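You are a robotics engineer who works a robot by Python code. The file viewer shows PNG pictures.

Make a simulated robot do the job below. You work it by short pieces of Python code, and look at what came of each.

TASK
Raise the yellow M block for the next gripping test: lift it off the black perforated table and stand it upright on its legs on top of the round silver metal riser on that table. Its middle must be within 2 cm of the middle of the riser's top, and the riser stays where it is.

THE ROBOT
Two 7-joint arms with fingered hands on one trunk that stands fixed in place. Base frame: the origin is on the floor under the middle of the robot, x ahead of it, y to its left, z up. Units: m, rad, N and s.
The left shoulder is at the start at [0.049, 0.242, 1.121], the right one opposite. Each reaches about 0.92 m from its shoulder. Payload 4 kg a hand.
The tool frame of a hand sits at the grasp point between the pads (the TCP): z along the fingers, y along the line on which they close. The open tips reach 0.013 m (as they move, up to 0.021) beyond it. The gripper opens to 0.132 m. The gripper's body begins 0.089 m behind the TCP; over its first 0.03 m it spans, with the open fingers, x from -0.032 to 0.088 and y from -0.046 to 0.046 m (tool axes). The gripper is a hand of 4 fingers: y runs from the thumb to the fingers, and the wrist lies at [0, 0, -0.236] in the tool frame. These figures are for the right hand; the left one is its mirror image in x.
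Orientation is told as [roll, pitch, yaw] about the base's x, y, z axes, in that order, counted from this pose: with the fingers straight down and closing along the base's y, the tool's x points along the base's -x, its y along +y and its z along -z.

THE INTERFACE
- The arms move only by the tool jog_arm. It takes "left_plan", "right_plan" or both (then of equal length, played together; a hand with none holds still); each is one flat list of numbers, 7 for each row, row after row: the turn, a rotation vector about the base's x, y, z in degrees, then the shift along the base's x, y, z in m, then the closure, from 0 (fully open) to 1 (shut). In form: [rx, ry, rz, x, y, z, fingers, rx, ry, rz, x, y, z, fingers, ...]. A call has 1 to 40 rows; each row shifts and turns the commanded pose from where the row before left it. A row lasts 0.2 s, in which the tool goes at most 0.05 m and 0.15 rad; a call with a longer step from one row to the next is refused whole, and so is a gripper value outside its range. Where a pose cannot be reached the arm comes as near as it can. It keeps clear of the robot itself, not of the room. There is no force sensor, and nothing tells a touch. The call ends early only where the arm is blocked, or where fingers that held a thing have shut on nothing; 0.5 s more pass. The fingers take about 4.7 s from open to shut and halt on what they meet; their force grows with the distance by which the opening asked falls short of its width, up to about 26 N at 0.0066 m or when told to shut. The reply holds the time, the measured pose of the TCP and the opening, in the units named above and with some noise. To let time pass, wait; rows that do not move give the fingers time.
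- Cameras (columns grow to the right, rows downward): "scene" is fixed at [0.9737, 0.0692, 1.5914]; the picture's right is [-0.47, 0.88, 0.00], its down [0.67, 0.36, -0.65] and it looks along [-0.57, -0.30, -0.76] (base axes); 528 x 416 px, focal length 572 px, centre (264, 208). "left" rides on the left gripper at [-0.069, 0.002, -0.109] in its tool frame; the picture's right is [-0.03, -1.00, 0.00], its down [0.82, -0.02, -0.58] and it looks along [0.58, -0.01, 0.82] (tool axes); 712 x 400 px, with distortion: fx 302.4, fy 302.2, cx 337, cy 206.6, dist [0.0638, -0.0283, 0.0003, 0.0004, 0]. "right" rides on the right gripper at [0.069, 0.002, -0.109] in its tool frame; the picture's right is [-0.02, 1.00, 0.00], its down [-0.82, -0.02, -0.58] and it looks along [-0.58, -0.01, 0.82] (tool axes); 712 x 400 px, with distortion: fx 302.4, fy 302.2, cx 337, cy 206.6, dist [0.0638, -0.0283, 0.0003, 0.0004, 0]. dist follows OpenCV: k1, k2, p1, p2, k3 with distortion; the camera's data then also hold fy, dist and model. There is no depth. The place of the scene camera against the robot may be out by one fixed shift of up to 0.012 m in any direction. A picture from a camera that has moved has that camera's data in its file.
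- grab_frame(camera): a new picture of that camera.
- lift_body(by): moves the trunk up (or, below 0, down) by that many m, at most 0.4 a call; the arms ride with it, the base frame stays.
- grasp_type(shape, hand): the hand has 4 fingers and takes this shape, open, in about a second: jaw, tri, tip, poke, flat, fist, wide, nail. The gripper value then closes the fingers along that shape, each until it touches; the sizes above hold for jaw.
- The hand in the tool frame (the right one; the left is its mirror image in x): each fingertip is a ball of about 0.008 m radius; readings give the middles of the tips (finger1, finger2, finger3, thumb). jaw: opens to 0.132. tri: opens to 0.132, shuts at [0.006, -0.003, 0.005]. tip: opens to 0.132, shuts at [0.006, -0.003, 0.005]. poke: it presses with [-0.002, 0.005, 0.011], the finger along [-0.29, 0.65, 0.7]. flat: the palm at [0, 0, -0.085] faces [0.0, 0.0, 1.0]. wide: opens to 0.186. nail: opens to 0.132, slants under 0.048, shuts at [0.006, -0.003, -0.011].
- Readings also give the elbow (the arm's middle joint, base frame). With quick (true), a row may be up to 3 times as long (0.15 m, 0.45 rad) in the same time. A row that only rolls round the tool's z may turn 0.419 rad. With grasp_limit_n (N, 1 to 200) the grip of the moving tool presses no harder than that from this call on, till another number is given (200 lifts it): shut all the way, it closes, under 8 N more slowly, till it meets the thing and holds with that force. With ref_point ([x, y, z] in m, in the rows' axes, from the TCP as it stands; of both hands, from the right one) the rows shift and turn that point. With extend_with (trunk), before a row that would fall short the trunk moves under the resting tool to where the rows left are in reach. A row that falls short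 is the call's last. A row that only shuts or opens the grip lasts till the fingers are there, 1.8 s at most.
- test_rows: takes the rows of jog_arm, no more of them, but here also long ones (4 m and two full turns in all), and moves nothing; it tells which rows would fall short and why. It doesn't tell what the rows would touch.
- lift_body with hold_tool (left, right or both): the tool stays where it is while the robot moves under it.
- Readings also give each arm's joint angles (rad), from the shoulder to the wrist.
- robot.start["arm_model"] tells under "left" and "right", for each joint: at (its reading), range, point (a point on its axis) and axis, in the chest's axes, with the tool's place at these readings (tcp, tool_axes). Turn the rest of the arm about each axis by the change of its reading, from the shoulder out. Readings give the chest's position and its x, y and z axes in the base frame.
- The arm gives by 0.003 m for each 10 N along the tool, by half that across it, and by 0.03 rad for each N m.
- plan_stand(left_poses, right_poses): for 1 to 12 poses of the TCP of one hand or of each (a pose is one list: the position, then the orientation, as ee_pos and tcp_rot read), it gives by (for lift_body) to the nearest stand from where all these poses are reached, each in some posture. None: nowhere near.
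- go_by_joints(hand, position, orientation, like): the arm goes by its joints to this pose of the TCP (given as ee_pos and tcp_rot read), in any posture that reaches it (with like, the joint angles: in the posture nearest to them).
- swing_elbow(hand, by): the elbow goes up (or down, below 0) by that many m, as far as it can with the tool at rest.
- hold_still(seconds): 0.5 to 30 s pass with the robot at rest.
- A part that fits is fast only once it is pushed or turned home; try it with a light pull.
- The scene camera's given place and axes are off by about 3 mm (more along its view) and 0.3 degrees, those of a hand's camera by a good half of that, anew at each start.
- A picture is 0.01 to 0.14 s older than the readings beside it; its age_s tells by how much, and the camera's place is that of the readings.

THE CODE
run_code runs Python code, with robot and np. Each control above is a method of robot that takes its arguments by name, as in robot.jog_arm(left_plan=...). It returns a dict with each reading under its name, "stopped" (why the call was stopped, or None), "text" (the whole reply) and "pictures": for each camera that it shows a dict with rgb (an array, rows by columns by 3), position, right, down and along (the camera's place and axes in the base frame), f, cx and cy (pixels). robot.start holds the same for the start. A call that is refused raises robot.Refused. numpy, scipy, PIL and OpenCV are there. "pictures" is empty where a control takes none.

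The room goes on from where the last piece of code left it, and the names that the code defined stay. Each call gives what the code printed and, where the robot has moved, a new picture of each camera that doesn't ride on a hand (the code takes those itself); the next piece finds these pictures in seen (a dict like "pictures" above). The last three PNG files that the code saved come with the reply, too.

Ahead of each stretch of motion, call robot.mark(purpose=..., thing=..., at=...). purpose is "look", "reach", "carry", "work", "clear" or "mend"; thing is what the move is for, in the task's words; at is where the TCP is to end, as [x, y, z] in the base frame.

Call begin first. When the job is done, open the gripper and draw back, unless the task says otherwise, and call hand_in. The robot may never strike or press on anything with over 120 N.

Request:
begin()

```text
The code runs in /workdir/runs/start0.
time: 0.0
left_ee_pos: [0.4698, 0.033, 1.0874]
left_tcp_rot: [0.001, 0.0, -0.002]
left_gripper_width: 0.1319
left_shape: jaw
left_fingertips: [[-0.018, 0.074, 0.0056], [0.0186, 0.0736, 0.0051], [0.0187, -0.0739, 0.0048], [-0.0185, -0.0739, 0.0049]]
left_joint angles: [1.831, 0.297, -1.168, 1.628, -1.388, 2.004, -0.169]
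left_elbow: [0.388, 0.3196, 1.1818]
right_ee_pos: [0.4237, -0.3743, 1.1098]
right_tcp_rot: [0.0, 0.001, 0.001]
right_gripper_width: 0.132
right_shape: jaw
right_fingertips: [[0.0181, 0.0743, 0.005], [-0.0177, 0.0735, 0.0044], [-0.0184, -0.0738, 0.0046], [0.0184, -0.0741, 0.0051]]
right_joint angles: [-0.166, 2.176, 0.569, 1.857, 2.19, -1.602, -1.016]
right_elbow: [0.131, -0.5245, 1.3189]
trunk travel left (down, up): [-0.348, 0.407]
chest position: [0.0297, -0.0014, 1.1217]
chest axes: [[0.9937, 0.0, -0.1123], [0.0, 1.0, 0.0], [0.1123, 0.0, 0.9937]]
at 0 s; pictures: scene
```

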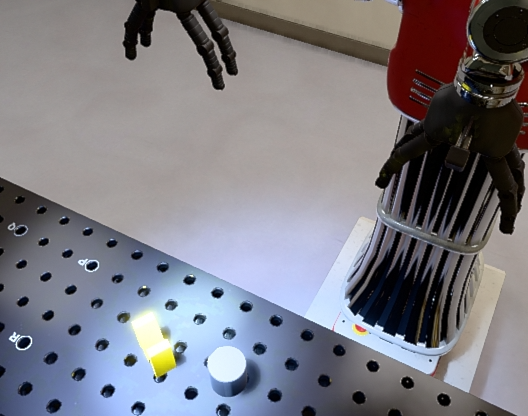

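```python
from PIL import Image
import cv2
print(robot.start.keys())
for k,v in robot.start.items():
    if k not in('pictures',): print(k, v)
P={}
for c in ['scene','left','right']:
    r=robot.grab_frame(camera=c)
    p=r['pictures'][c]; P[c]=p
    print(c,{k:v for k,v in p.items() if k!='rgb'})
    Image.fromarray(p['rgb']).save(f'{c}0.png')
Image.fromarray(P['scene']['rgb'][280:416,100:290]).resize((1330,952),Image.BICUBIC).save('scene0.png')
```

```text
dict_keys(['stopped', 'text', 'time', 'left_ee_pos', 'left_tcp_rot', 'left_gripper_width', 'left_shape', 'left_fingertips', 'left_joint angles', 'left_elbow', 'right_ee_pos', 'right_tcp_rot', 'right_gripper_width', 'right_shape', 'right_fingertips', 'right_joint angles', 'right_elbow', 'trunk travel left (down, up)', 'chest position', 'chest axes', 'pictures', 'arm_model'])
stopped None
text time: 0.0
left_ee_pos: [0.4698, 0.033, 1.0874]
left_tcp_rot: [0.001, 0.0, -0.002]
left_gripper_width: 0.1319
left_shape: jaw
left_fingertips: [[-0.018, 0.074, 0.0056], [0.0186, 0.0736, 0.0051], [0.0187, -0.0739, 0.0048], [-0.0185, -0.0739, 0.0049]]
left_joint angles: [1.831, 0.297, -1.168, 1.628, -1.388, 2.004, -0.169]
left_elbow: [0.388, 0.3196, 1.1818]
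right_ee_pos: [0.4237, -0.3743, 1.1098]
right_tcp_rot: [0.0, 0.001, 0.001]
right_gripper_width: 0.132
right_shape: jaw
right_fingertips: [[0.0181, 0.0743, 0.005], [-0.0177, 0.0735, 0.0044], [-0.0184, -0.0738, 0.0046], [0.0184, -0.0741, 0.0051]]
right_joint angles: [-0.166, 2.176, 0.569, 1.857, 2.19, -1.602, -1.016]
right_elbow: [0.131, -0.5245, 1.3189]
trunk travel left (down, up): [-0.348, 0.407]
chest position: [0.0297, -0.0014, 1.1217]
chest axes: [[0.9937, 0.0, -0.1123], [0.0, 1.0, 0.0], [0.1123, 0.0, 0.9937]]
time 0.0
left_ee_pos [0.4698, 0.033, 1.0874]
left_tcp_rot [0.001, 0.0, -0.002]
left_gripper_width 0.1319
left_shape jaw
left_fingertips [[-0.018, 0.074, 0.0056], [0.0186, 0.0736, 0.0051], [0.0187, -0.0739, 0.0048], [-0.0185, -0.0739, 0.0049]]
left_joint angles [1.831, 0.297, -1.168, 1.628, -1.388, 2.004, -0.169]
left_elbow [0.388, 0.3196, 1.1818]
right_ee_pos [0.4237, -0.3743, 1.1098]
right_tcp_rot [0.0, 0.001, 0.001]
right_gripper_width 0.132
right_shape jaw
right_fingertips [[0.0181, 0.0743, 0.005], [-0.0177, 0.0735, 0.0044], [-0.0184, -0.0738, 0.0046], [0.0184, -0.0741, 0.0051]]
right_joint angles [-0.166, 2.176, 0.569, 1.857, 2.19, -1.602, -1.016]
right_elbow [0.131, -0.5245, 1.3189]
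trunk travel left (down, up) [-0.348, 0.407]
chest position [0.0297, -0.0014, 1.1217]
chest axes [[0.9937, 0.0, -0.1123], [0.0, 1.0, 0.0], [0.1123, 0.0, 0.9937]]
arm_model {'left': {'at': [1.8305, 0.29688, -1.16693, 1.62804, -1.38771, 2.00364, -0.17017], 'range': [[-1.15192, 2.96706], [-0.40143, 2.56563], [-2.56563, 2.56563], [0.03491, 2.51327], [-2.86234, 2.86234], [-2.00713, 2.00713], [-3.00197, 3.00197]], 'point': [[0.0189, 0.1705, 0.0014], [0.0189, 0.2424, 0.0014], [0.1169, 0.2735, 0.0275], [0.3505, 0.3188, 0.1024], [0.3902, 0.2328, 0.1561], [0.4137, 0.0342, 0.2525], [0.4198, 0.0342, 0.1978]], 'axis': [[0.0, -1.0, 0.0], [-0.2576, 0.0, 0.9662], [-0.924, -0.2926, -0.2463], [0.348, -0.3758, -0.8589], [-0.1056, 0.8946, -0.4342], [0.9793, 0.1693, 0.1107], [-0.1124, 0.0001, 0.9937]], 'slides': [False, False, False, False, False, False, False], 'tcp': [0.4402, 0.0342, 0.0176], 'tool_axes': [[-0.9937, 0.0, -0.1124], [0.0, 1.0, -0.0001], [0.1124, -0.0001, -0.9937]]}, 'right': {'at': [-0.1665, 2.17695, 0.56915, 1.85738, 2.19056, -1.60274, -1.01596], 'range': [[-1.15192, 2.96706], [-0.40143, 2.56563], [-2.56563, 2.56563], [0.03491, 2.51327], [-2.86234, 2.86234], [-2.00713, 2.00713], [-3.00197, 3.00197]], 'point': [[0.0189, -0.1704, 0.0014], [0.0189, -0.2423, 0.0014], [0.0288, -0.3295, 0.061], [0.0799, -0.5235, 0.2093], [0.1784, -0.4901, 0.2418], [0.3649, -0.3731, 0.27], [0.3711, -0.3732, 0.2153]], 'axis': [[0.0, -1.0, 0.0], [-0.9863, 0.0, 0.1649], [0.0939, -0.8218, 0.5619], [-0.4174, 0.4799, 0.7716], [0.8404, 0.5268, 0.127], [0.5238, -0.8498, 0.0591], [0.1121, -0.0001, -0.9937]], 'slides': [False, False, False, False, False, False, False], 'tcp': [0.3914, -0.3732, 0.0351], 'tool_axes': [[-0.9937, -0.0003, -0.1121], [-0.0003, 1.0, -0.0001], [0.1121, -0.0001, -0.9937]]}}
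scene {'position': array([0.9737, 0.0692, 1.5914]), 'right': array([-0.4685,  0.8835,  0.    ]), 'down': array([ 0.6723,  0.3565, -0.6488]), 'along': array([-0.5732, -0.3039, -0.761 ]), 'f': 571.5, 'cx': 264.0, 'cy': 208.0, 'age_s': 0.119}
left {'position': array([0.5409, 0.035 , 1.1962]), 'right': array([ 2.420e-02, -9.997e-01,  1.000e-04]), 'down': array([-0.8152, -0.0196,  0.5787]), 'along': array([-0.5786, -0.0141, -0.8155]), 'f': 302.4, 'cx': 337.0, 'cy': 206.6, 'fy': 302.2, 'dist': array([ 0.0638, -0.0283,  0.0003,  0.0004,  0.    ]), 'model': 'radial', 'age_s': 0.118}
right {'position': array([ 0.3556, -0.3721,  1.2201]), 'right': array([ 2.500e-02,  9.997e-01, -4.000e-04]), 'down': array([ 0.8169, -0.0202,  0.5764]), 'along': array([ 0.5761, -0.0147, -0.8171]), 'f': 302.4, 'cx': 337.0, 'cy': 206.6, 'fy': 302.2, 'dist': array([ 0.0638, -0.0283,  0.0003,  0.0004,  0.    ]), 'model': 'radial', 'age_s': 0.106}
at 0 s; pictures: left0.png, right0.png, scene0.png
```

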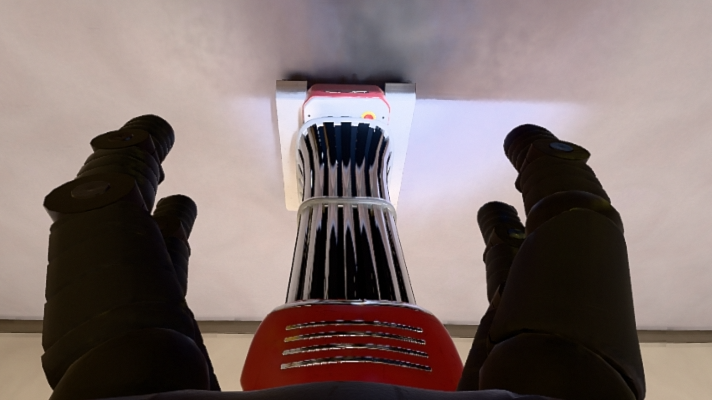

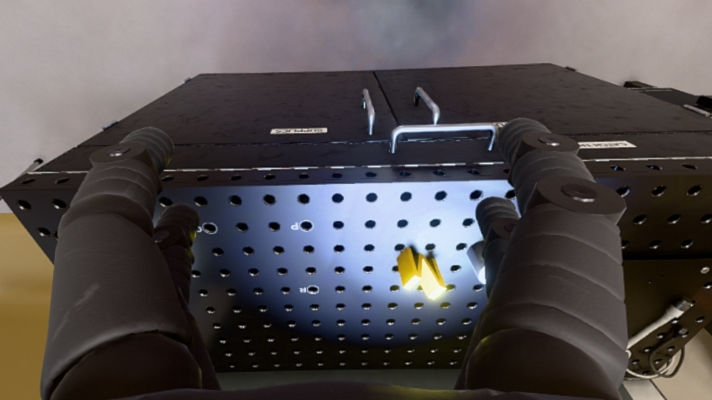

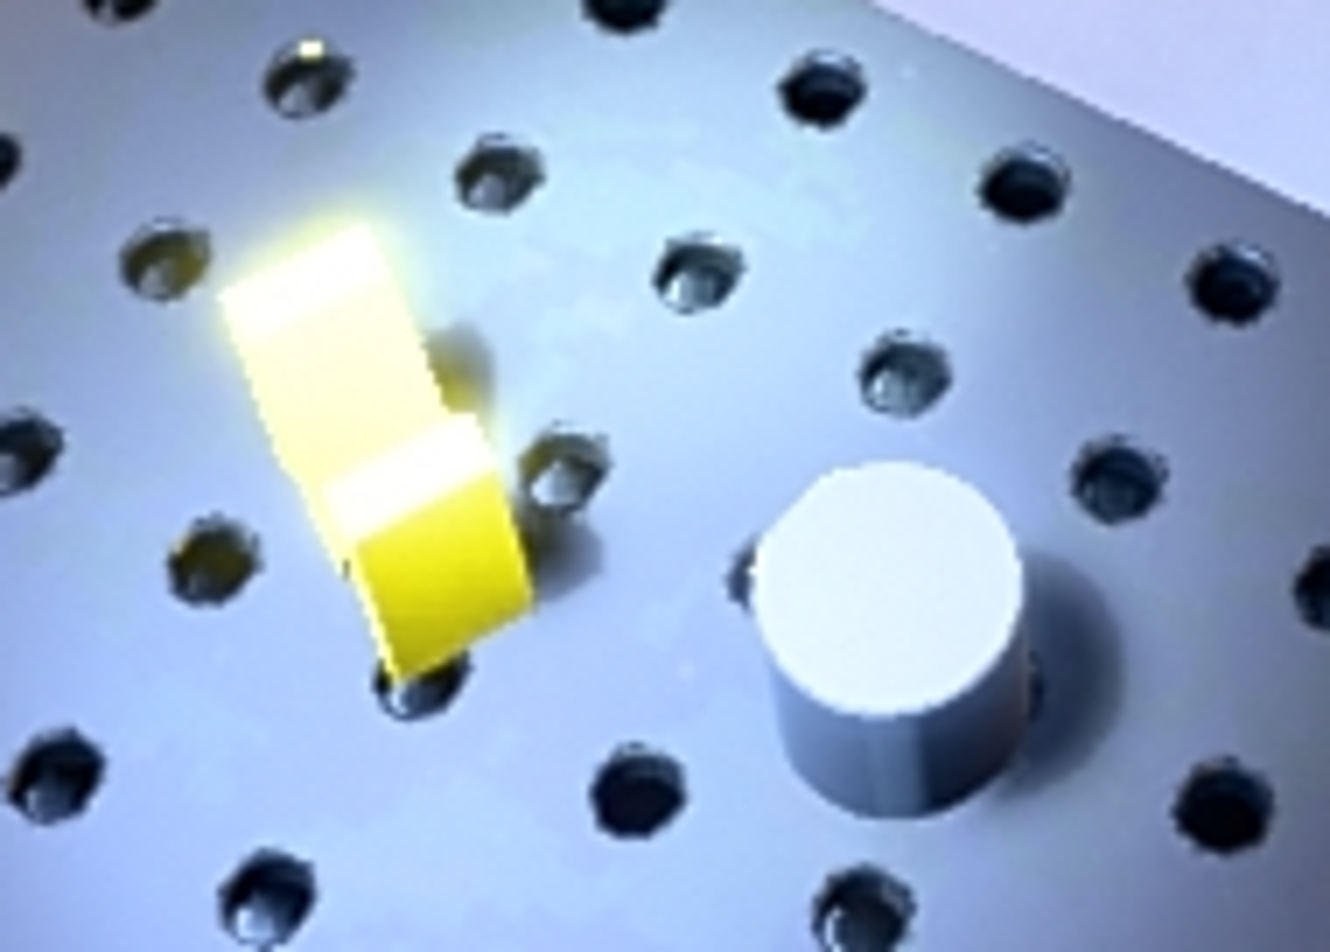

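```python
def crop(p,x0,y0,x1,y1,s,name):
    im=Image.fromarray(p['rgb'][y0:y1,x0:x1]).resize(((x1-x0)*s,(y1-y0)*s),Image.BICUBIC); im.save(name)
def avg(c,n=6):
    ps=[robot.grab_frame(camera=c)['pictures'][c] for i in range(n)]
    p=dict(ps[0]); p['rgb']=np.mean([q['rgb'].astype(float) for q in ps],0).round().astype(np.uint8)
    for k in['position','right','down','along']: p[k]=np.mean([q[k] for q in ps],0)
    return p
S0=avg('scene');R0=avg('right')
crop(R0,380,225,510,315,10,'a.png')
crop(R0,160,150,520,380,4,'b.png')
crop(S0,0,160,528,416,3,'c.png')
```

```text
at 0 s; pictures: a.png, b.png, c.png
```

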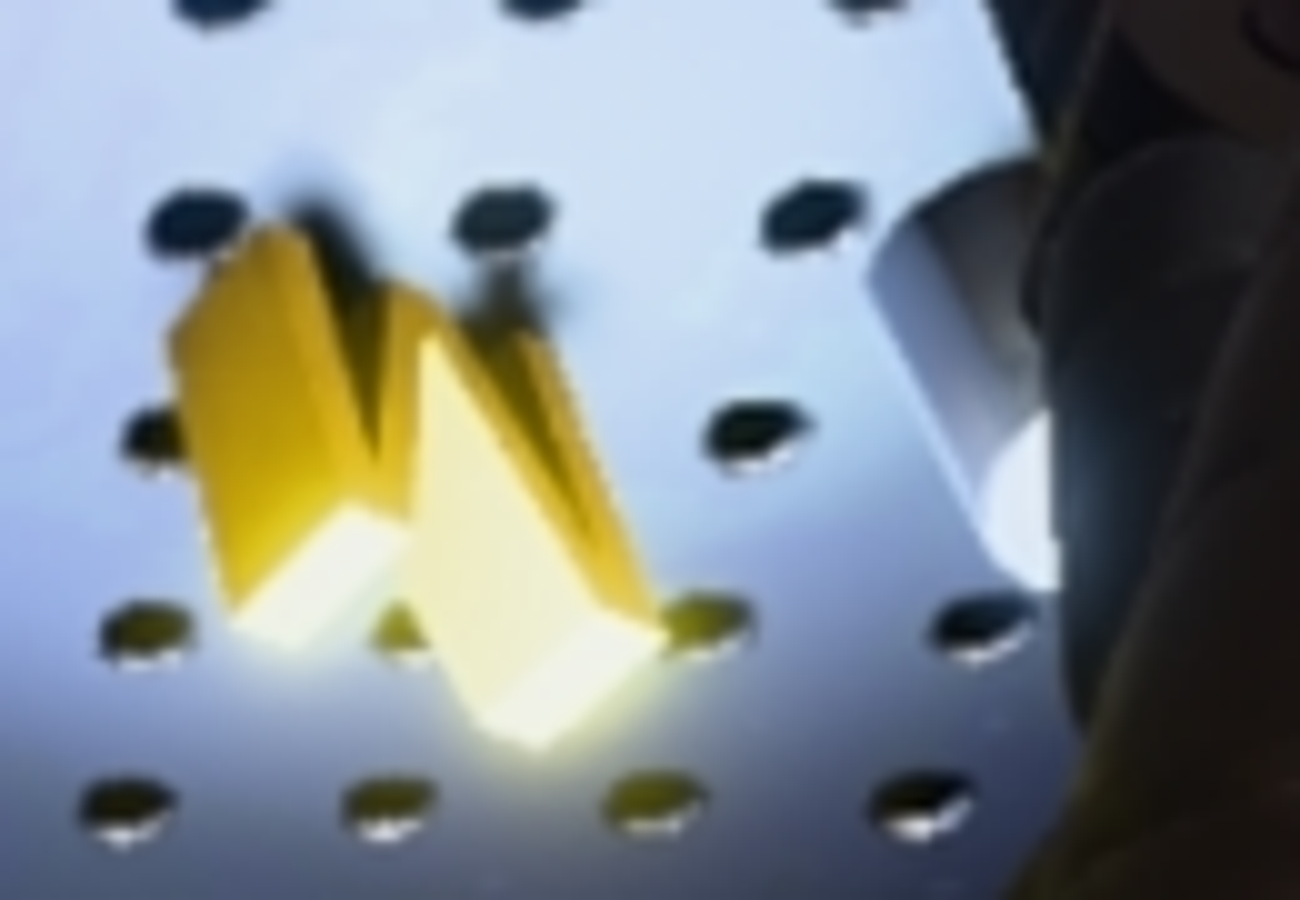

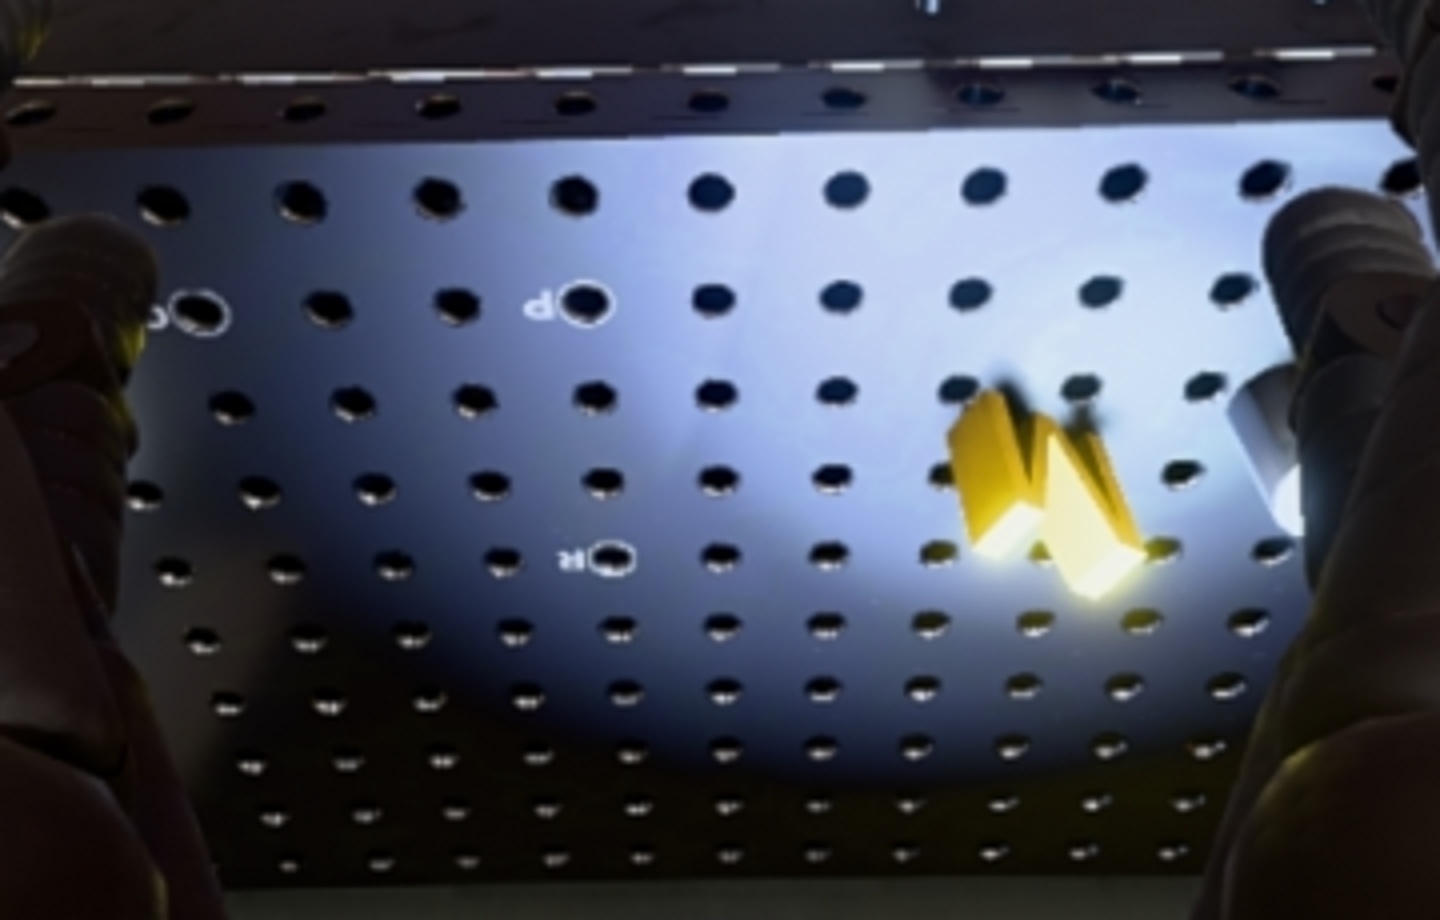

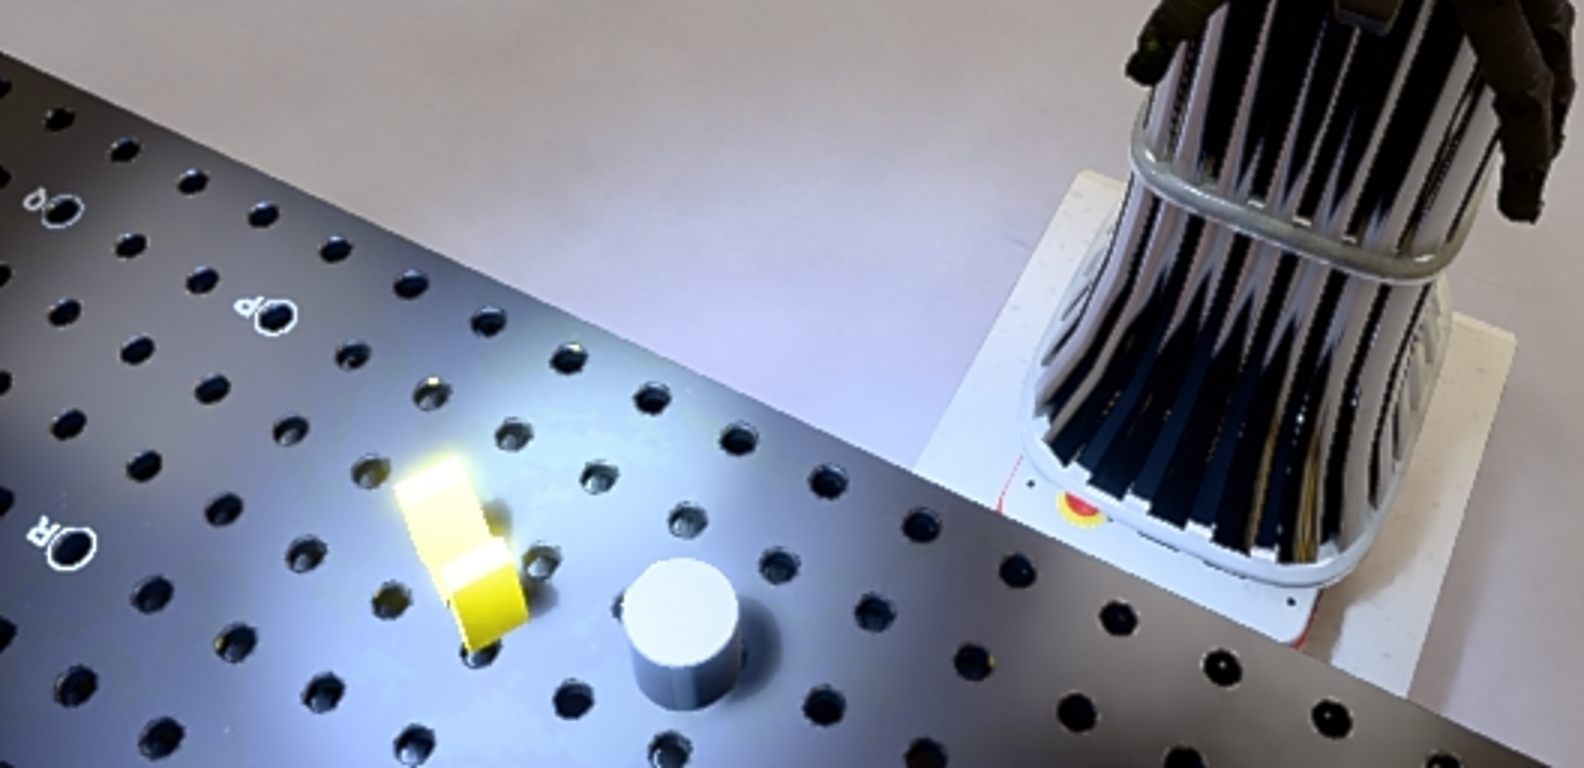

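```python
def Kof(p): return np.array([[p['f'],0,p['cx']],[0,p.get('fy',p['f']),p['cy']],[0,0,1]])
def Rof(p):
    M=np.array([p['right'],p['down'],p['along']]).T
    u,s,vt=np.linalg.svd(M); return u@vt
def ray(p,uv):
    d=np.array(p.get('dist',np.zeros(5)),float)
    n=cv2.undistortPoints(np.array([[uv]],float),Kof(p),d)[0,0]
    v=Rof(p)@np.array([n[0],n[1],1]); return np.array(p['position']),v/np.linalg.norm(v)
def proj(p,X):
    X=np.atleast_2d(np.array(X,float)); C=(X-p['position'])@Rof(p)
    uv,_=cv2.projectPoints(C.reshape(-1,1,3),np.zeros(3),np.zeros(3),Kof(p),np.array(p.get('dist',np.zeros(5)),float)); return uv[:,0]
def tri(*rs):
    A=np.zeros((3,3));b=np.zeros(3)
    for o,v in rs:
        M=np.eye(3)-np.outer(v,v);A+=M;b+=M@o
    X=np.linalg.solve(A,b)
    return X,[np.linalg.norm(np.cross(X-o,v)) for o,v in rs]
def onz(p,uv,z):
    o,v=ray(p,uv); return o+v*(z-o[2])/v[2]
def un(x,y,x0,y0,s): return (x0+(x+.5)/s-.5,y0+(y+.5)/s-.5)
np.set_printoptions(precision=4,suppress=True)
sc=lambda x,y:un(x,y,0,160,3); rb=lambda x,y:un(x,y,160,150,4); ra=lambda x,y:un(x,y,380,225,10); sa=lambda x,y:un(x,y,100,280,7)
for n,a,b in [('P',sc(275,316),rb(586,303)),('Q',sc(62,210),rb(199,313)),('R',sc(71,548),rb(612,557)),('P+5',sc(687,520),rb(1232,289)),('P+3',sc(513,435),rb(970,294)),
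  ('t1',sa(222,291),ra(232,625)),('t2',sa(362,222),ra(352,505)),('t3',sa(350,543),ra(540,750)),('t4',sa(497,462),ra(668,632)),('b4',sa(535,603),ra(548,338))]:
    print(n,*tri(ray(S0,a),ray(R0,b)))
```

```text
P [ 0.6471 -0.421   0.8488] [np.float64(0.007880573157656471), np.float64(0.007880573157656567)]
Q [ 0.6455 -0.5689  0.8519] [np.float64(0.00788453225388079), np.float64(0.007884532253880853)]
R [ 0.7976 -0.4218  0.8474] [np.float64(0.007633014438155327), np.float64(0.007633014438155469)]
P+5 [ 0.6497 -0.1696  0.8447] [np.float64(0.008156831256437538), np.float64(0.008156831256437425)]
P+3 [ 0.649  -0.2707  0.8455] [np.float64(0.008155300729346181), np.float64(0.008155300729346237)]
t1 [ 0.7223 -0.2747  0.9095] [np.float64(0.007723252827287452), np.float64(0.007723252827287422)]
t2 [ 0.6972 -0.2595  0.9088] [np.float64(0.0074224446189360685), np.float64(0.007422444618936056)]
t3 [ 0.7537 -0.223   0.9085] [np.float64(0.007977461826294236), np.float64(0.007977461826294097)]
t4 [ 0.7274 -0.2079  0.9078] [np.float64(0.0074616792181186565), np.float64(0.007461679218118576)]
b4 [ 0.7269 -0.2091  0.8455] [np.float64(0.007945684568766076), np.float64(0.007945684568765907)]
at 0 s; pictures: none, as the robot has not moved
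```

```python
from scipy.optimize import least_squares
from scipy.spatial.transform import Rotation as Rot
# holes (i along +x from P, j along +y from P)
hs={(0,0):(275,316),(0,-3):(62,210),(3,0):(71,548),(0,-2):(130,244),(0,-1):(202,279),(0,1):(352,354),(0,2):(432,394),(0,3):(513,435),(0,4):(599,477),(0,5):(687,520),(0,6):(779,566),(0,7):(874,612),(0,8):(973,662),(0,9):(1076,712),
(-1,-4):(59,118),(-1,-3):(124,149),(-1,-2):(192,181),(-1,-1):(263,214),(-1,0):(335,248),(-1,1):(411,284),(-1,2):(488,321),(-1,3):(569,358),(-1,4):(652,398),(-1,5):(738,439),(-1,6):(828,481),(-1,7):(921,525),(-1,8):(1017,570),(-1,9):(1118,618),(-1,10):(1222,667),(-1,11):(1331,718),
(1,-2):(64,312),(1,-1):(137,349),(1,0):(212,389),(1,1):(290,429),(1,2):(371,471),(1,4):(541,561),(1,7):(824,705),(2,-1):(68,424),(2,0):(144,465),(2,1):(223,509),(2,2):(306,553),(2,3):(391,600),(2,5):(573,699),(3,1):(152,594),(3,2):(236,642),(3,3):(323,692),(3,4):(414,744),(4,1):(76,686),(4,2):(161,737)}
hr={(0,0):(586,303),(0,-3):(199,313),(3,0):(612,557),(0,-2):(328,308),(0,-1):(457,306),(0,1):(713,299),(0,2):(841,297),(0,3):(970,294),(0,4):(1101,291),(0,5):(1232,289),
(-1,-3):(163,205),(-1,-2):(301,202),(-1,-1):(438,199),(-1,0):(575,196),(-1,1):(711,192),(-1,2):(847,190),(-1,3):(984,186),(-1,4):(1123,183),(-1,5):(1264,180),
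(1,-3):(231,408),(1,-2):(353,404),(1,-1):(474,401),(1,0):(595,398),(1,1):(716,395),(1,2):(837,392),(1,4):(1081,388),(1,5):(1205,387),
(2,-3):(259,492),(2,-2):(375,489),(2,-1):(489,486),(2,0):(604,483),(2,1):(718,480),(2,2):(833,478),(2,5):(1183,474),
(3,-3):(286,569),(3,-2):(394,565),(3,-1):(503,562),(3,1):(720,557),(3,2):(829,555),(3,3):(938,553),(4,0):(619,630),(4,1):(722,627),(4,2):(826,625),(4,3):(931,624),(4,4):(1036,623),(4,6):(1248,623)}
def adj(p,d):
    q=dict(p); q['position']=np.array(p['position'])+d[:3]; M=Rot.from_rotvec(d[3:6]).as_matrix()@Rof(p)
    q['right'],q['down'],q['along']=M.T; return q
def grid(g,ij):
    ij=np.array(ij,float); c,s=np.cos(g[3]),np.sin(g[3])
    return np.c_[g[0]+g[4]*(c*ij[:,0]-s*ij[:,1]),g[1]+g[4]*(s*ij[:,0]+c*ij[:,1]),np.full(len(ij),g[2])]
def res(x,fix):
    g=x[:5];S=adj(S0,x[5:11]);R=adj(R0,x[11:17])
    r=[(proj(S,grid(g,list(hs)))-np.array([sc(*v) for v in hs.values()])).ravel()/.4,(proj(R,grid(g,list(hr)))-np.array([rb(*v) for v in hr.values()])).ravel()/.4,
       x[5:8]/.008,x[8:11]/.005,x[11:14]/.002,x[14:17]/.003]
    if fix:r.append([(g[4]-.05)/1e-5])
    return np.concatenate(r)
for fix in(0,1):
    s=least_squares(res,np.r_[.647,-.42,.848,0,.05,np.zeros(12)],args=(fix,)); print(s.x[:5],s.x[5:11],s.x[11:],np.sqrt(np.mean(s.fun**2)), np.sqrt(np.diag(np.linalg.inv(s.jac.T@s.jac)))[:5])
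    G=s.x[:5];dS=s.x[5:11];dR=s.x[11:];S=adj(S0,dS);R=adj(R0,dR)
    for n,a,b in [('t1',sa(222,291),ra(232,625)),('t2',sa(362,222),ra(352,505)),('t3',sa(350,543),ra(540,750)),('t4',sa(497,462),ra(668,632)),('b4',sa(535,603),ra(548,338))]:
        print(n,*tri(ray(S,a),ray(R,b)))
# fingertips overlay
def toolR(rpy): return Rot.from_euler('xyz',rpy).as_matrix()@np.diag([-1,1,-1.])
im=cv2.resize(S0['rgb'],None,fx=3,fy=3,interpolation=cv2.INTER_CUBIC)
for h in('left','right'):
    T=np.array(robot.start[h+'_ee_pos'])+np.array(robot.start[h+'_fingertips'])@toolR(robot.start[h+'_tcp_rot']).T
    for cam,col in((S0,(255,0,0)),(S,(0,255,0))):
        for X,uv in zip(T,proj(cam,T)):
            rr=.008*571/((X-cam['position'])@cam['along'])
            cv2.circle(im,tuple(int(round(a)) for a in (uv+.5)*3-.5),int(rr*3),col,1)
Image.fromarray(im).save('a.png')
```

```text
[ 0.6518 -0.4269  0.8435 -0.0015  0.0506] [ 0.003  -0.0063  0.0023 -0.0035 -0.0057  0.0042] [-0.0002  0.0004 -0.0001  0.0047  0.0066 -0.0008] 0.4529086687708855 [0.0032 0.0023 0.0045 0.0026 0.0005]
t1 [ 0.7263 -0.279   0.907 ] [np.float64(1.969353527365094e-05), np.float64(1.9693535273672188e-05)]
t2 [ 0.7009 -0.2639  0.9065] [np.float64(0.00031351830366156734), np.float64(0.00031351830366157775)]
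t3 [ 0.7574 -0.2272  0.9062] [np.float64(0.0003575236342044986), np.float64(0.0003575236342043218)]
t4 [ 0.7307 -0.2121  0.9057] [np.float64(0.00017439579105937156), np.float64(0.00017439579105935546)]
b4 [ 0.7302 -0.2133  0.8429] [np.float64(0.00010345963805944568), np.float64(0.00010345963805947269)]
[ 0.6489 -0.426   0.8481 -0.0015  0.05  ] [-0.0035 -0.011  -0.0017 -0.0034 -0.0054  0.0042] [ 0.0002  0.0007  0.0001  0.0047  0.0065 -0.0008] 0.4592086463597541 [0.002  0.0021 0.002  0.0026 0.    ]
t1 [ 0.7225 -0.2798  0.9109] [np.float64(1.5439909631294186e-05), np.float64(1.5439909631181155e-05)]
t2 [ 0.6974 -0.2648  0.9104] [np.float64(0.00031481020295282577), np.float64(0.0003148102029528766)]
t3 [ 0.7532 -0.2286  0.9101] [np.float64(0.0003482782794617344), np.float64(0.0003482782794617077)]
t4 [ 0.7269 -0.2137  0.9096] [np.float64(0.00017852364107198468), np.float64(0.00017852364107200685)]
b4 [ 0.7263 -0.2148  0.8476] [np.float64(0.00010360939401327851), np.float64(0.00010360939401342557)]
at 0 s; pictures: a.png
```

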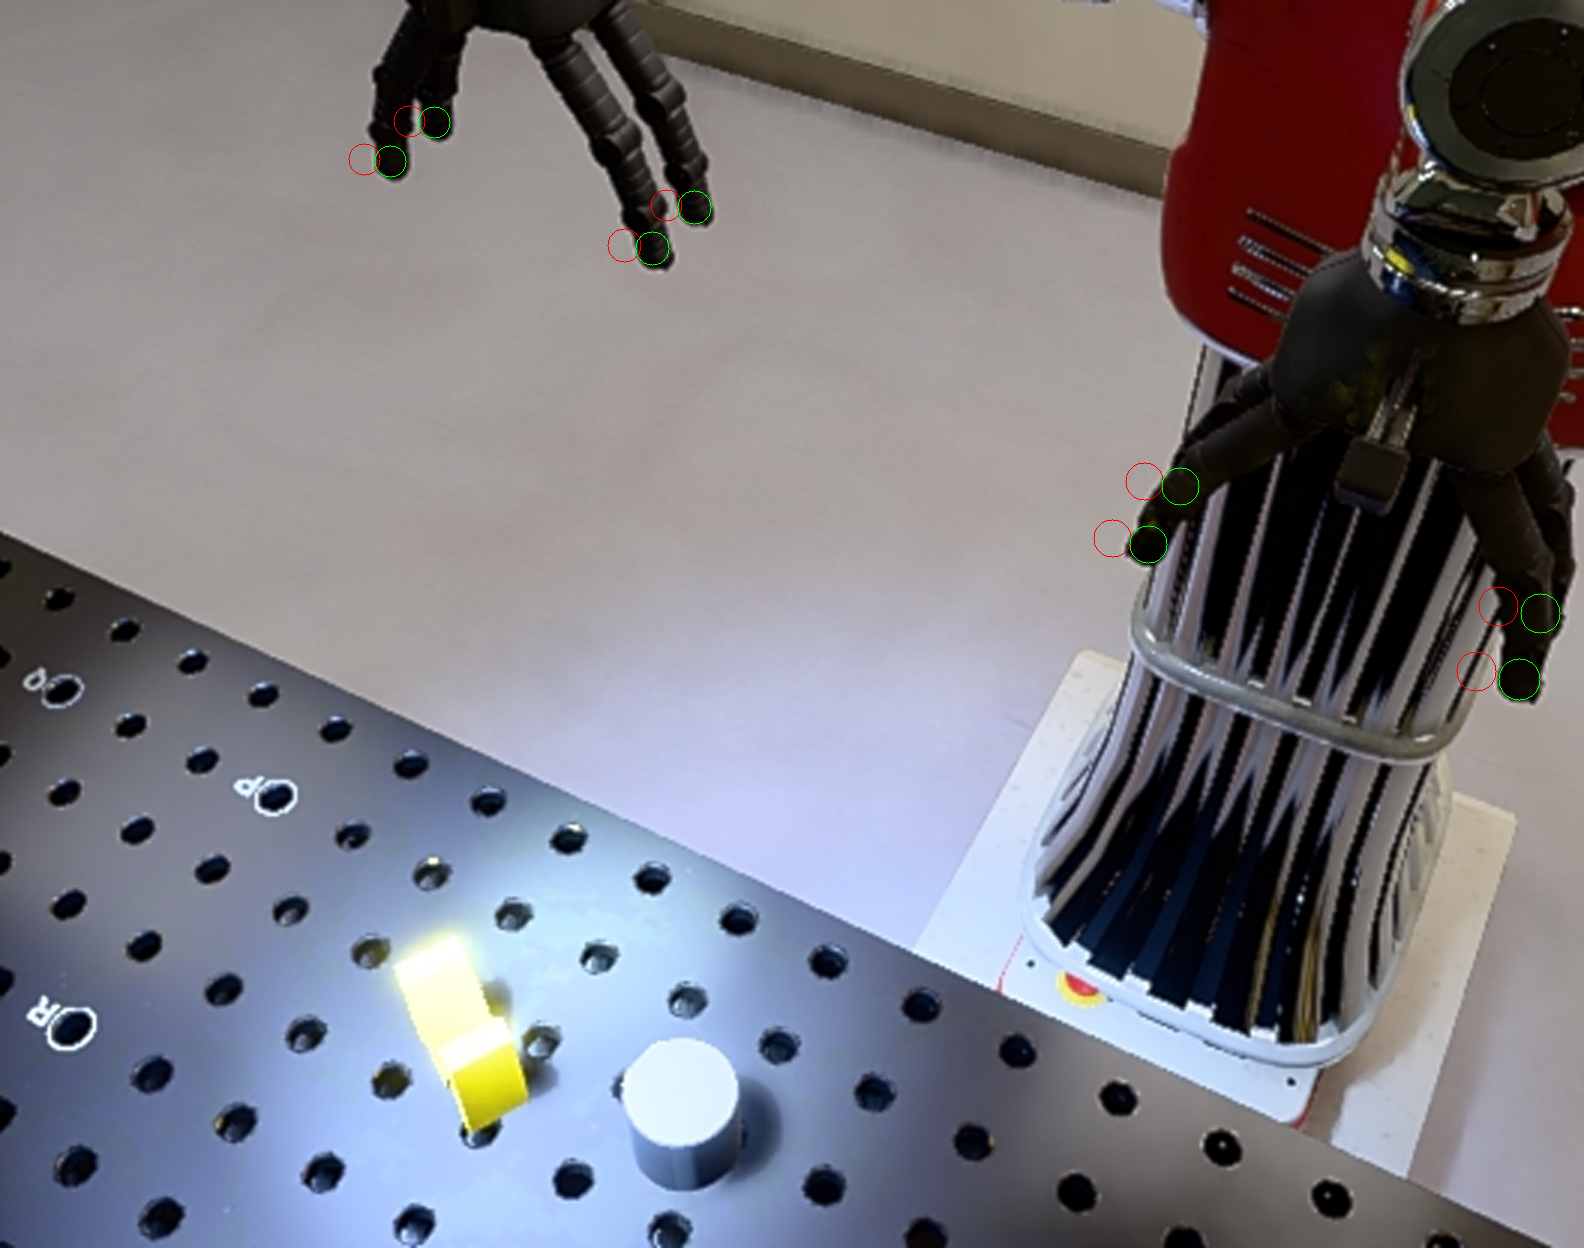

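```python
crop(S0,195,335,265,405,14,'a.png')
crop(S0,120,300,190,385,12,'b.png')
crop(R0,388,238,458,305,16,'c.png')
```

```text
at 0 s; pictures: a.png, b.png, c.png
```

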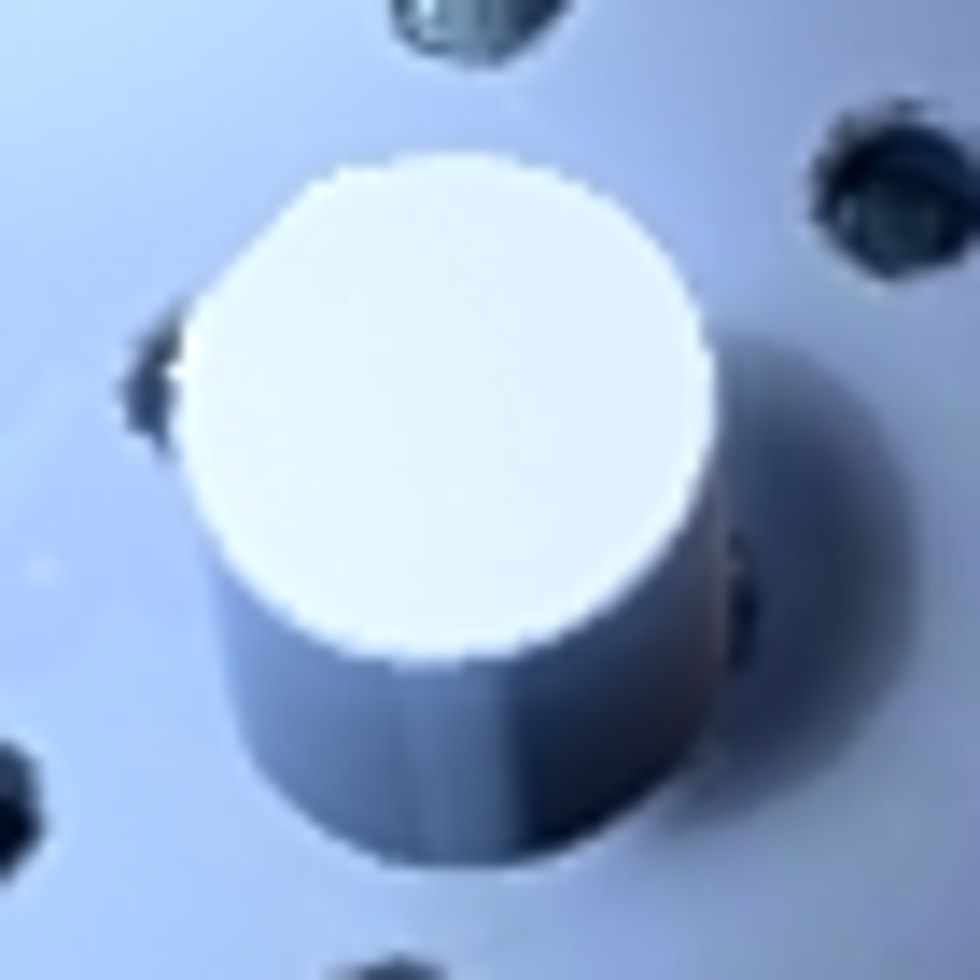

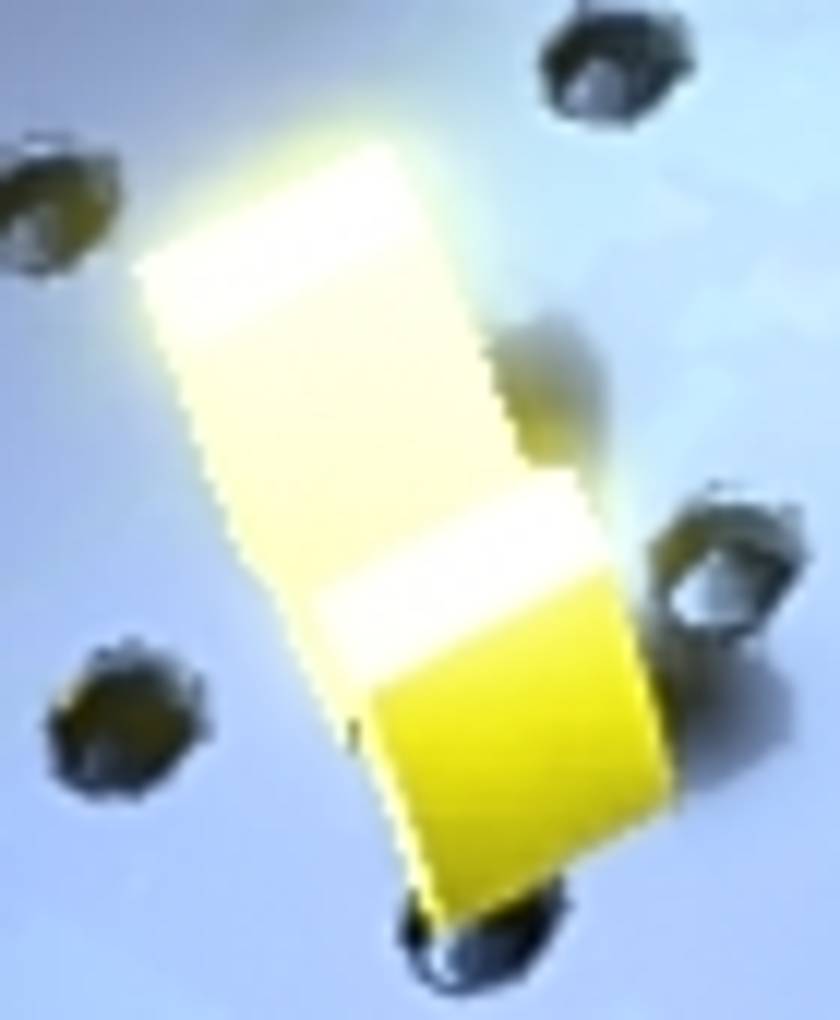

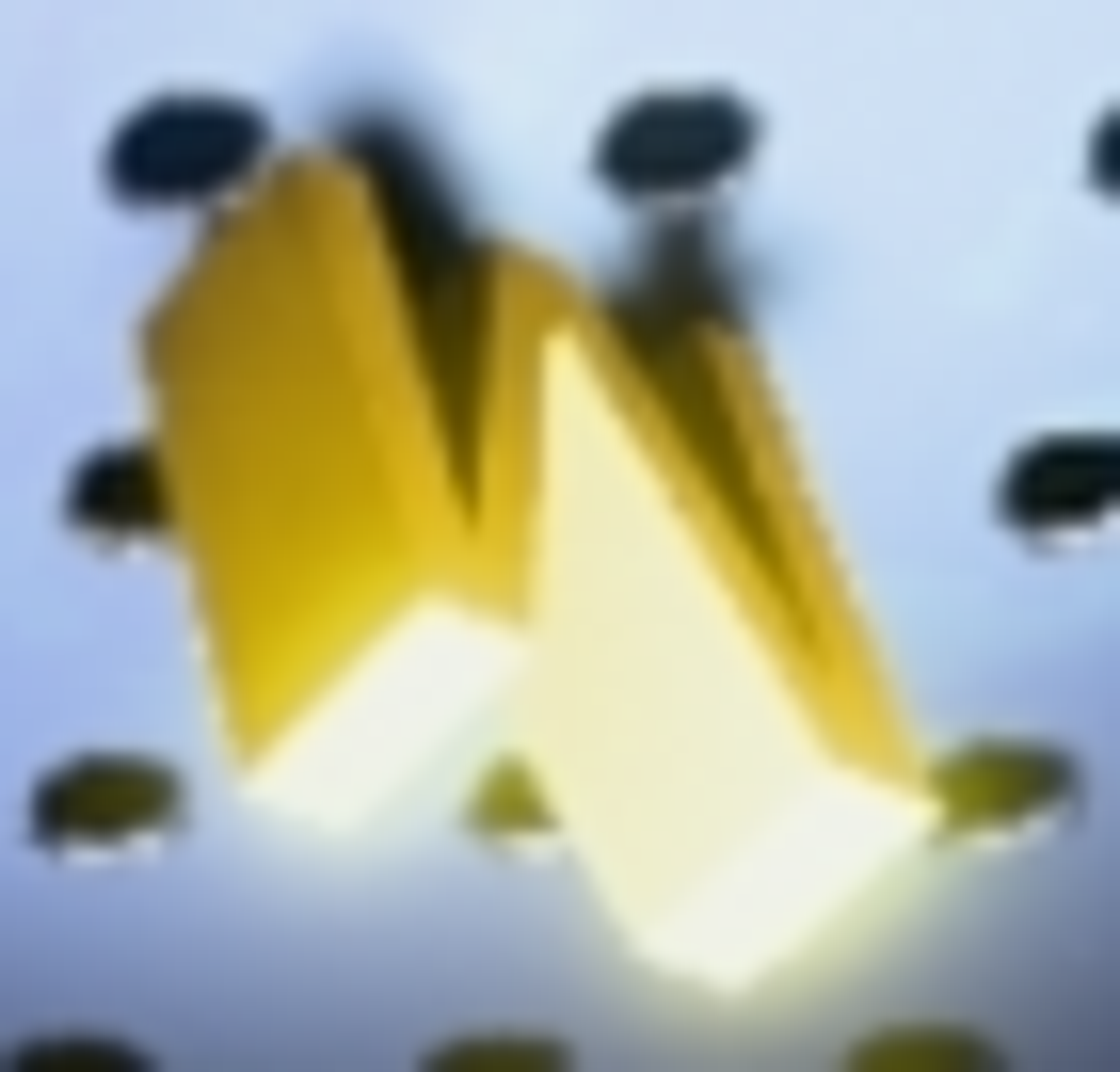

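```python
ZT=G[2]
f=lambda x,y:un(x,y,195,335,14)
top=[f(*a) for a in [(172,400),(200,310),(320,185),(450,152),(580,180),(670,260),(717,380),(690,500),(610,590),(520,645),(420,662),(310,625),(220,545)]]
bot=[f(*a) for a in [(250,765),(320,830),(390,862),(470,872),(560,855),(650,800)]]
rbot=[ra(*a) for a in [(868,270),(905,210),(960,175),(1020,157)]]
rtop=[ra(*a) for a in [(985,500),(1000,455),(1040,415),(1000,560),(1045,590)]]
def rr(x):
    r=[]
    for cam,pts,z,w in((S,top,x[3],1),(S,bot,ZT,1),(R,rbot,ZT,.5),(R,rtop,x[3],.5)):
        r+=[w*(np.linalg.norm(onz(cam,u,z)[:2]-x[:2])-x[2]) for u in pts]
    return np.array(r)*1000
s=least_squares(rr,[.7,-.15,.025,.9]);print(s.x,s.fun.round(1));RIS=s.x
fb=lambda x,y:un(x,y,120,300,12); fc=lambda x,y:un(x,y,388,238,16)
# box fit: u long axis, v thickness (toward +x)
obs=[(S,fb(135,268),(-1,1,1)),(S,fb(388,140),(-1,-1,1)),(S,fb(372,695),(1,1,1)),(S,fb(612,562),(1,-1,1)),(S,fb(678,800),(1,-1,0)),(S,fb(443,932),(1,1,0)),
(R,fc(240,790),(-1,1,1)),(R,fc(430,595),(-1,-1,1)),(R,fc(738,998),(1,1,1)),(R,fc(940,803),(1,-1,1)),(R,fc(755,338),(1,-1,0)),(R,fc(300,145),(-1,-1,0)),(R,fc(138,330),(-1,1,0))]
def bp(x,k):
    u=np.array([np.cos(x[2]),np.sin(x[2]),0]);v=np.array([np.sin(x[2]),-np.cos(x[2]),0])
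    return np.array([x[0],x[1],ZT+k[2]*x[5]])+u*k[0]*x[3]/2+v*k[1]*x[4]/2
s=least_squares(lambda x:np.concatenate([proj(c,bp(x,k))[0]-uv for c,uv,k in obs]),[.725,-.247,1.04,.06,.03,.062]);B=s.x;print(B,np.degrees(B[2]),s.fun.round(1))
U=np.array([np.cos(B[2]),np.sin(B[2]),0]);V=np.array([np.sin(B[2]),-np.cos(B[2]),0]);C0=np.array([B[0],B[1],ZT])
for a in [(300,145),(362,165),(472,540),(500,240),(570,265),(830,680),(695,322),(755,338),(560,325),(528,635),(835,765)]:
    o,d=ray(R,fc(*a));t=((C0-V*B[4]/2-o)@V)/(d@V);X=o+t*d-C0;print(a,round(X@U*1000,1),round(X[2]*1000,1))
```

```text
[ 0.7093 -0.1411  0.0247  0.8977] [ 0.4  0.1  0.2  0.1  0.2 -0.1  0.4  0.1 -0.5  0.1  0.5 -0.3 -0.4  0.4
 -0.1 -0.2 -0.2 -0.   0.1 -0.3 -0.5 -0.7 -0.9 -0.2  0.3  0.5 -0.1  0.1]
[ 0.7253 -0.2466  1.046   0.0594  0.0298  0.0616] 59.93127222407801 [ 0.3  0.1 -0.4  0.4 -1.  -0.3  0.1 -0.5  0.4  0.3  0.3  0.2  0.  -0.1
  0.   0.1  0.2 -0.7  0.1  0.3  0.4  0.3 -0.1 -0.2 -0.4 -0.2]
(300, 145) -29.7 0.5
(362, 165) -21.6 -0.7
(472, 540) -22.0 51.1
(500, 240) -4.8 1.8
(570, 265) 4.5 0.9
(830, 680) 20.8 49.8
(695, 322) 20.5 1.3
(755, 338) 29.0 -0.5
(560, 325) -0.1 11.9
(528, 635) -18.5 61.2
(835, 765) 17.0 61.7
at 0 s; pictures: none, as the robot has not moved
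```

```python
yaw=B[2]
zg=ZT+0.049+0.005
poses=[[B[0],B[1],zg+.07,0,0,yaw],[B[0],B[1],zg,0,0,yaw],[RIS[0],RIS[1],zg+.07,0,0,yaw],[RIS[0],RIS[1],zg+.05,0,0,yaw],[RIS[0]-.02,RIS[1]-.02,zg+.13,0,0,yaw]]
poses=[[float(a) for a in p] for p in poses]
print(robot.plan_stand(right_poses=poses)['text'])
p0=np.array(robot.start['right_ee_pos'])
rows=[];cur=p0
for i,p in enumerate(poses):
    rows+=[0,0,np.degrees(yaw) if i==0 else 0,*(np.array(p[:3])-cur),0.4];cur=np.array(p[:3])
print(robot.test_rows(right_plan=[float(a) for a in rows])['text'])
```

```text
by: None
right hand would fall short: row 1, 2, 3, 4, 5 (row 1: joint 1, 2 at its end (1 is at the shoulder); short by 0.091 m and 0.244 rad; another posture of the arm reaches the last pose; with extend_with the robot looks for a place from which the rows are in reach)
right fingertips at the last pose, as now bent (base frame): [[0.615, -0.139, 1.029], [0.633, -0.107, 1.029], [0.762, -0.181, 1.029], [0.744, -0.213, 1.029]]
at 0 s; pictures: scene
```

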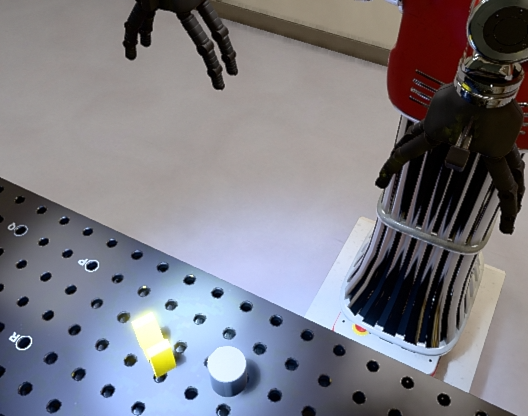

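```python
AM=robot.start['arm_model']
CP=np.array(robot.start['chest position']);CA=np.array(robot.start['chest axes']).T
def fk(q,h='right',cp=None,ca=None,allp=False):
    cp=CP if cp is None else cp; ca=CA if ca is None else ca
    m=AM[h];Rm=np.eye(3);t=np.zeros(3);pts=[]
    for i in range(7):
        a=np.array(m['axis'][i]);a=a/np.linalg.norm(a);p=np.array(m['point'][i])
        pts.append(cp+ca@(Rm@p+t))
        Ri=Rot.from_rotvec(a*(q[i]-m['at'][i])).as_matrix()
        t=t+Rm@(p-Ri@p);Rm=Rm@Ri
    P_=cp+ca@(Rm@np.array(m['tcp'])+t);R_=ca@Rm@np.array(m['tool_axes']).T
    return (P_,R_,np.array(pts)) if allp else (P_,R_)
q0=np.array(robot.start['right_joint angles'])
a=fk(q0,allp=True);print(a);print(np.linalg.norm(np.diff(a[2],axis=0),axis=1))
a=fk(np.array(robot.start['left_joint angles']),'left',allp=True);print(a)
for p in poses: print(p,robot.plan_stand(right_poses=[p])['text'])
```

```text
(array([ 0.4228, -0.3748,  1.1127]), array([[-1.    ,  0.0003,  0.0013],
       [ 0.0003,  1.    ,  0.0008],
       [-0.0013,  0.0009, -1.    ]]), array([[ 0.0486, -0.1718,  1.121 ],
       [ 0.0486, -0.2437,  1.121 ],
       [ 0.0651, -0.331 ,  1.179 ],
       [ 0.1324, -0.5251,  1.3205],
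       [ 0.234 , -0.4918,  1.3418],
       [ 0.4225, -0.3749,  1.3491],
       [ 0.4226, -0.375 ,  1.2941]]))
[0.0719 0.1061 0.2495 0.109  0.222  0.0551]
(array([0.4692, 0.033 , 1.0896]), array([[-1.0001, -0.0016,  0.0005],
       [-0.0016,  1.    ,  0.0013],
       [-0.0005,  0.0013, -1.0001]]), array([[0.0486, 0.1691, 1.121 ],
       [0.0486, 0.241 , 1.121 ],
       [0.1489, 0.2721, 1.1359],
       [0.3895, 0.3174, 1.1842],
       [0.435 , 0.2314, 1.2331],
       [0.4692, 0.0327, 1.326 ],
       [0.4691, 0.0328, 1.271 ]]))
[0.7252530064974548, -0.24662819792513122, 0.9721315668649064, 0.0, 0.0, 1.045998025219186] by: None
[0.7252530064974548, -0.24662819792513122, 0.9021315668649064, 0.0, 0.0, 1.045998025219186] by: None
[0.7093188080633644, -0.14108208149976065, 0.9721315668649064, 0.0, 0.0, 1.045998025219186] by: None
[0.7093188080633644, -0.14108208149976065, 0.9521315668649064, 0.0, 0.0, 1.045998025219186] by: None
[0.6893188080633644, -0.16108208149976064, 1.0321315668649063, 0.0, 0.0, 1.045998025219186] by: None
at 0 s; pictures: scene
```

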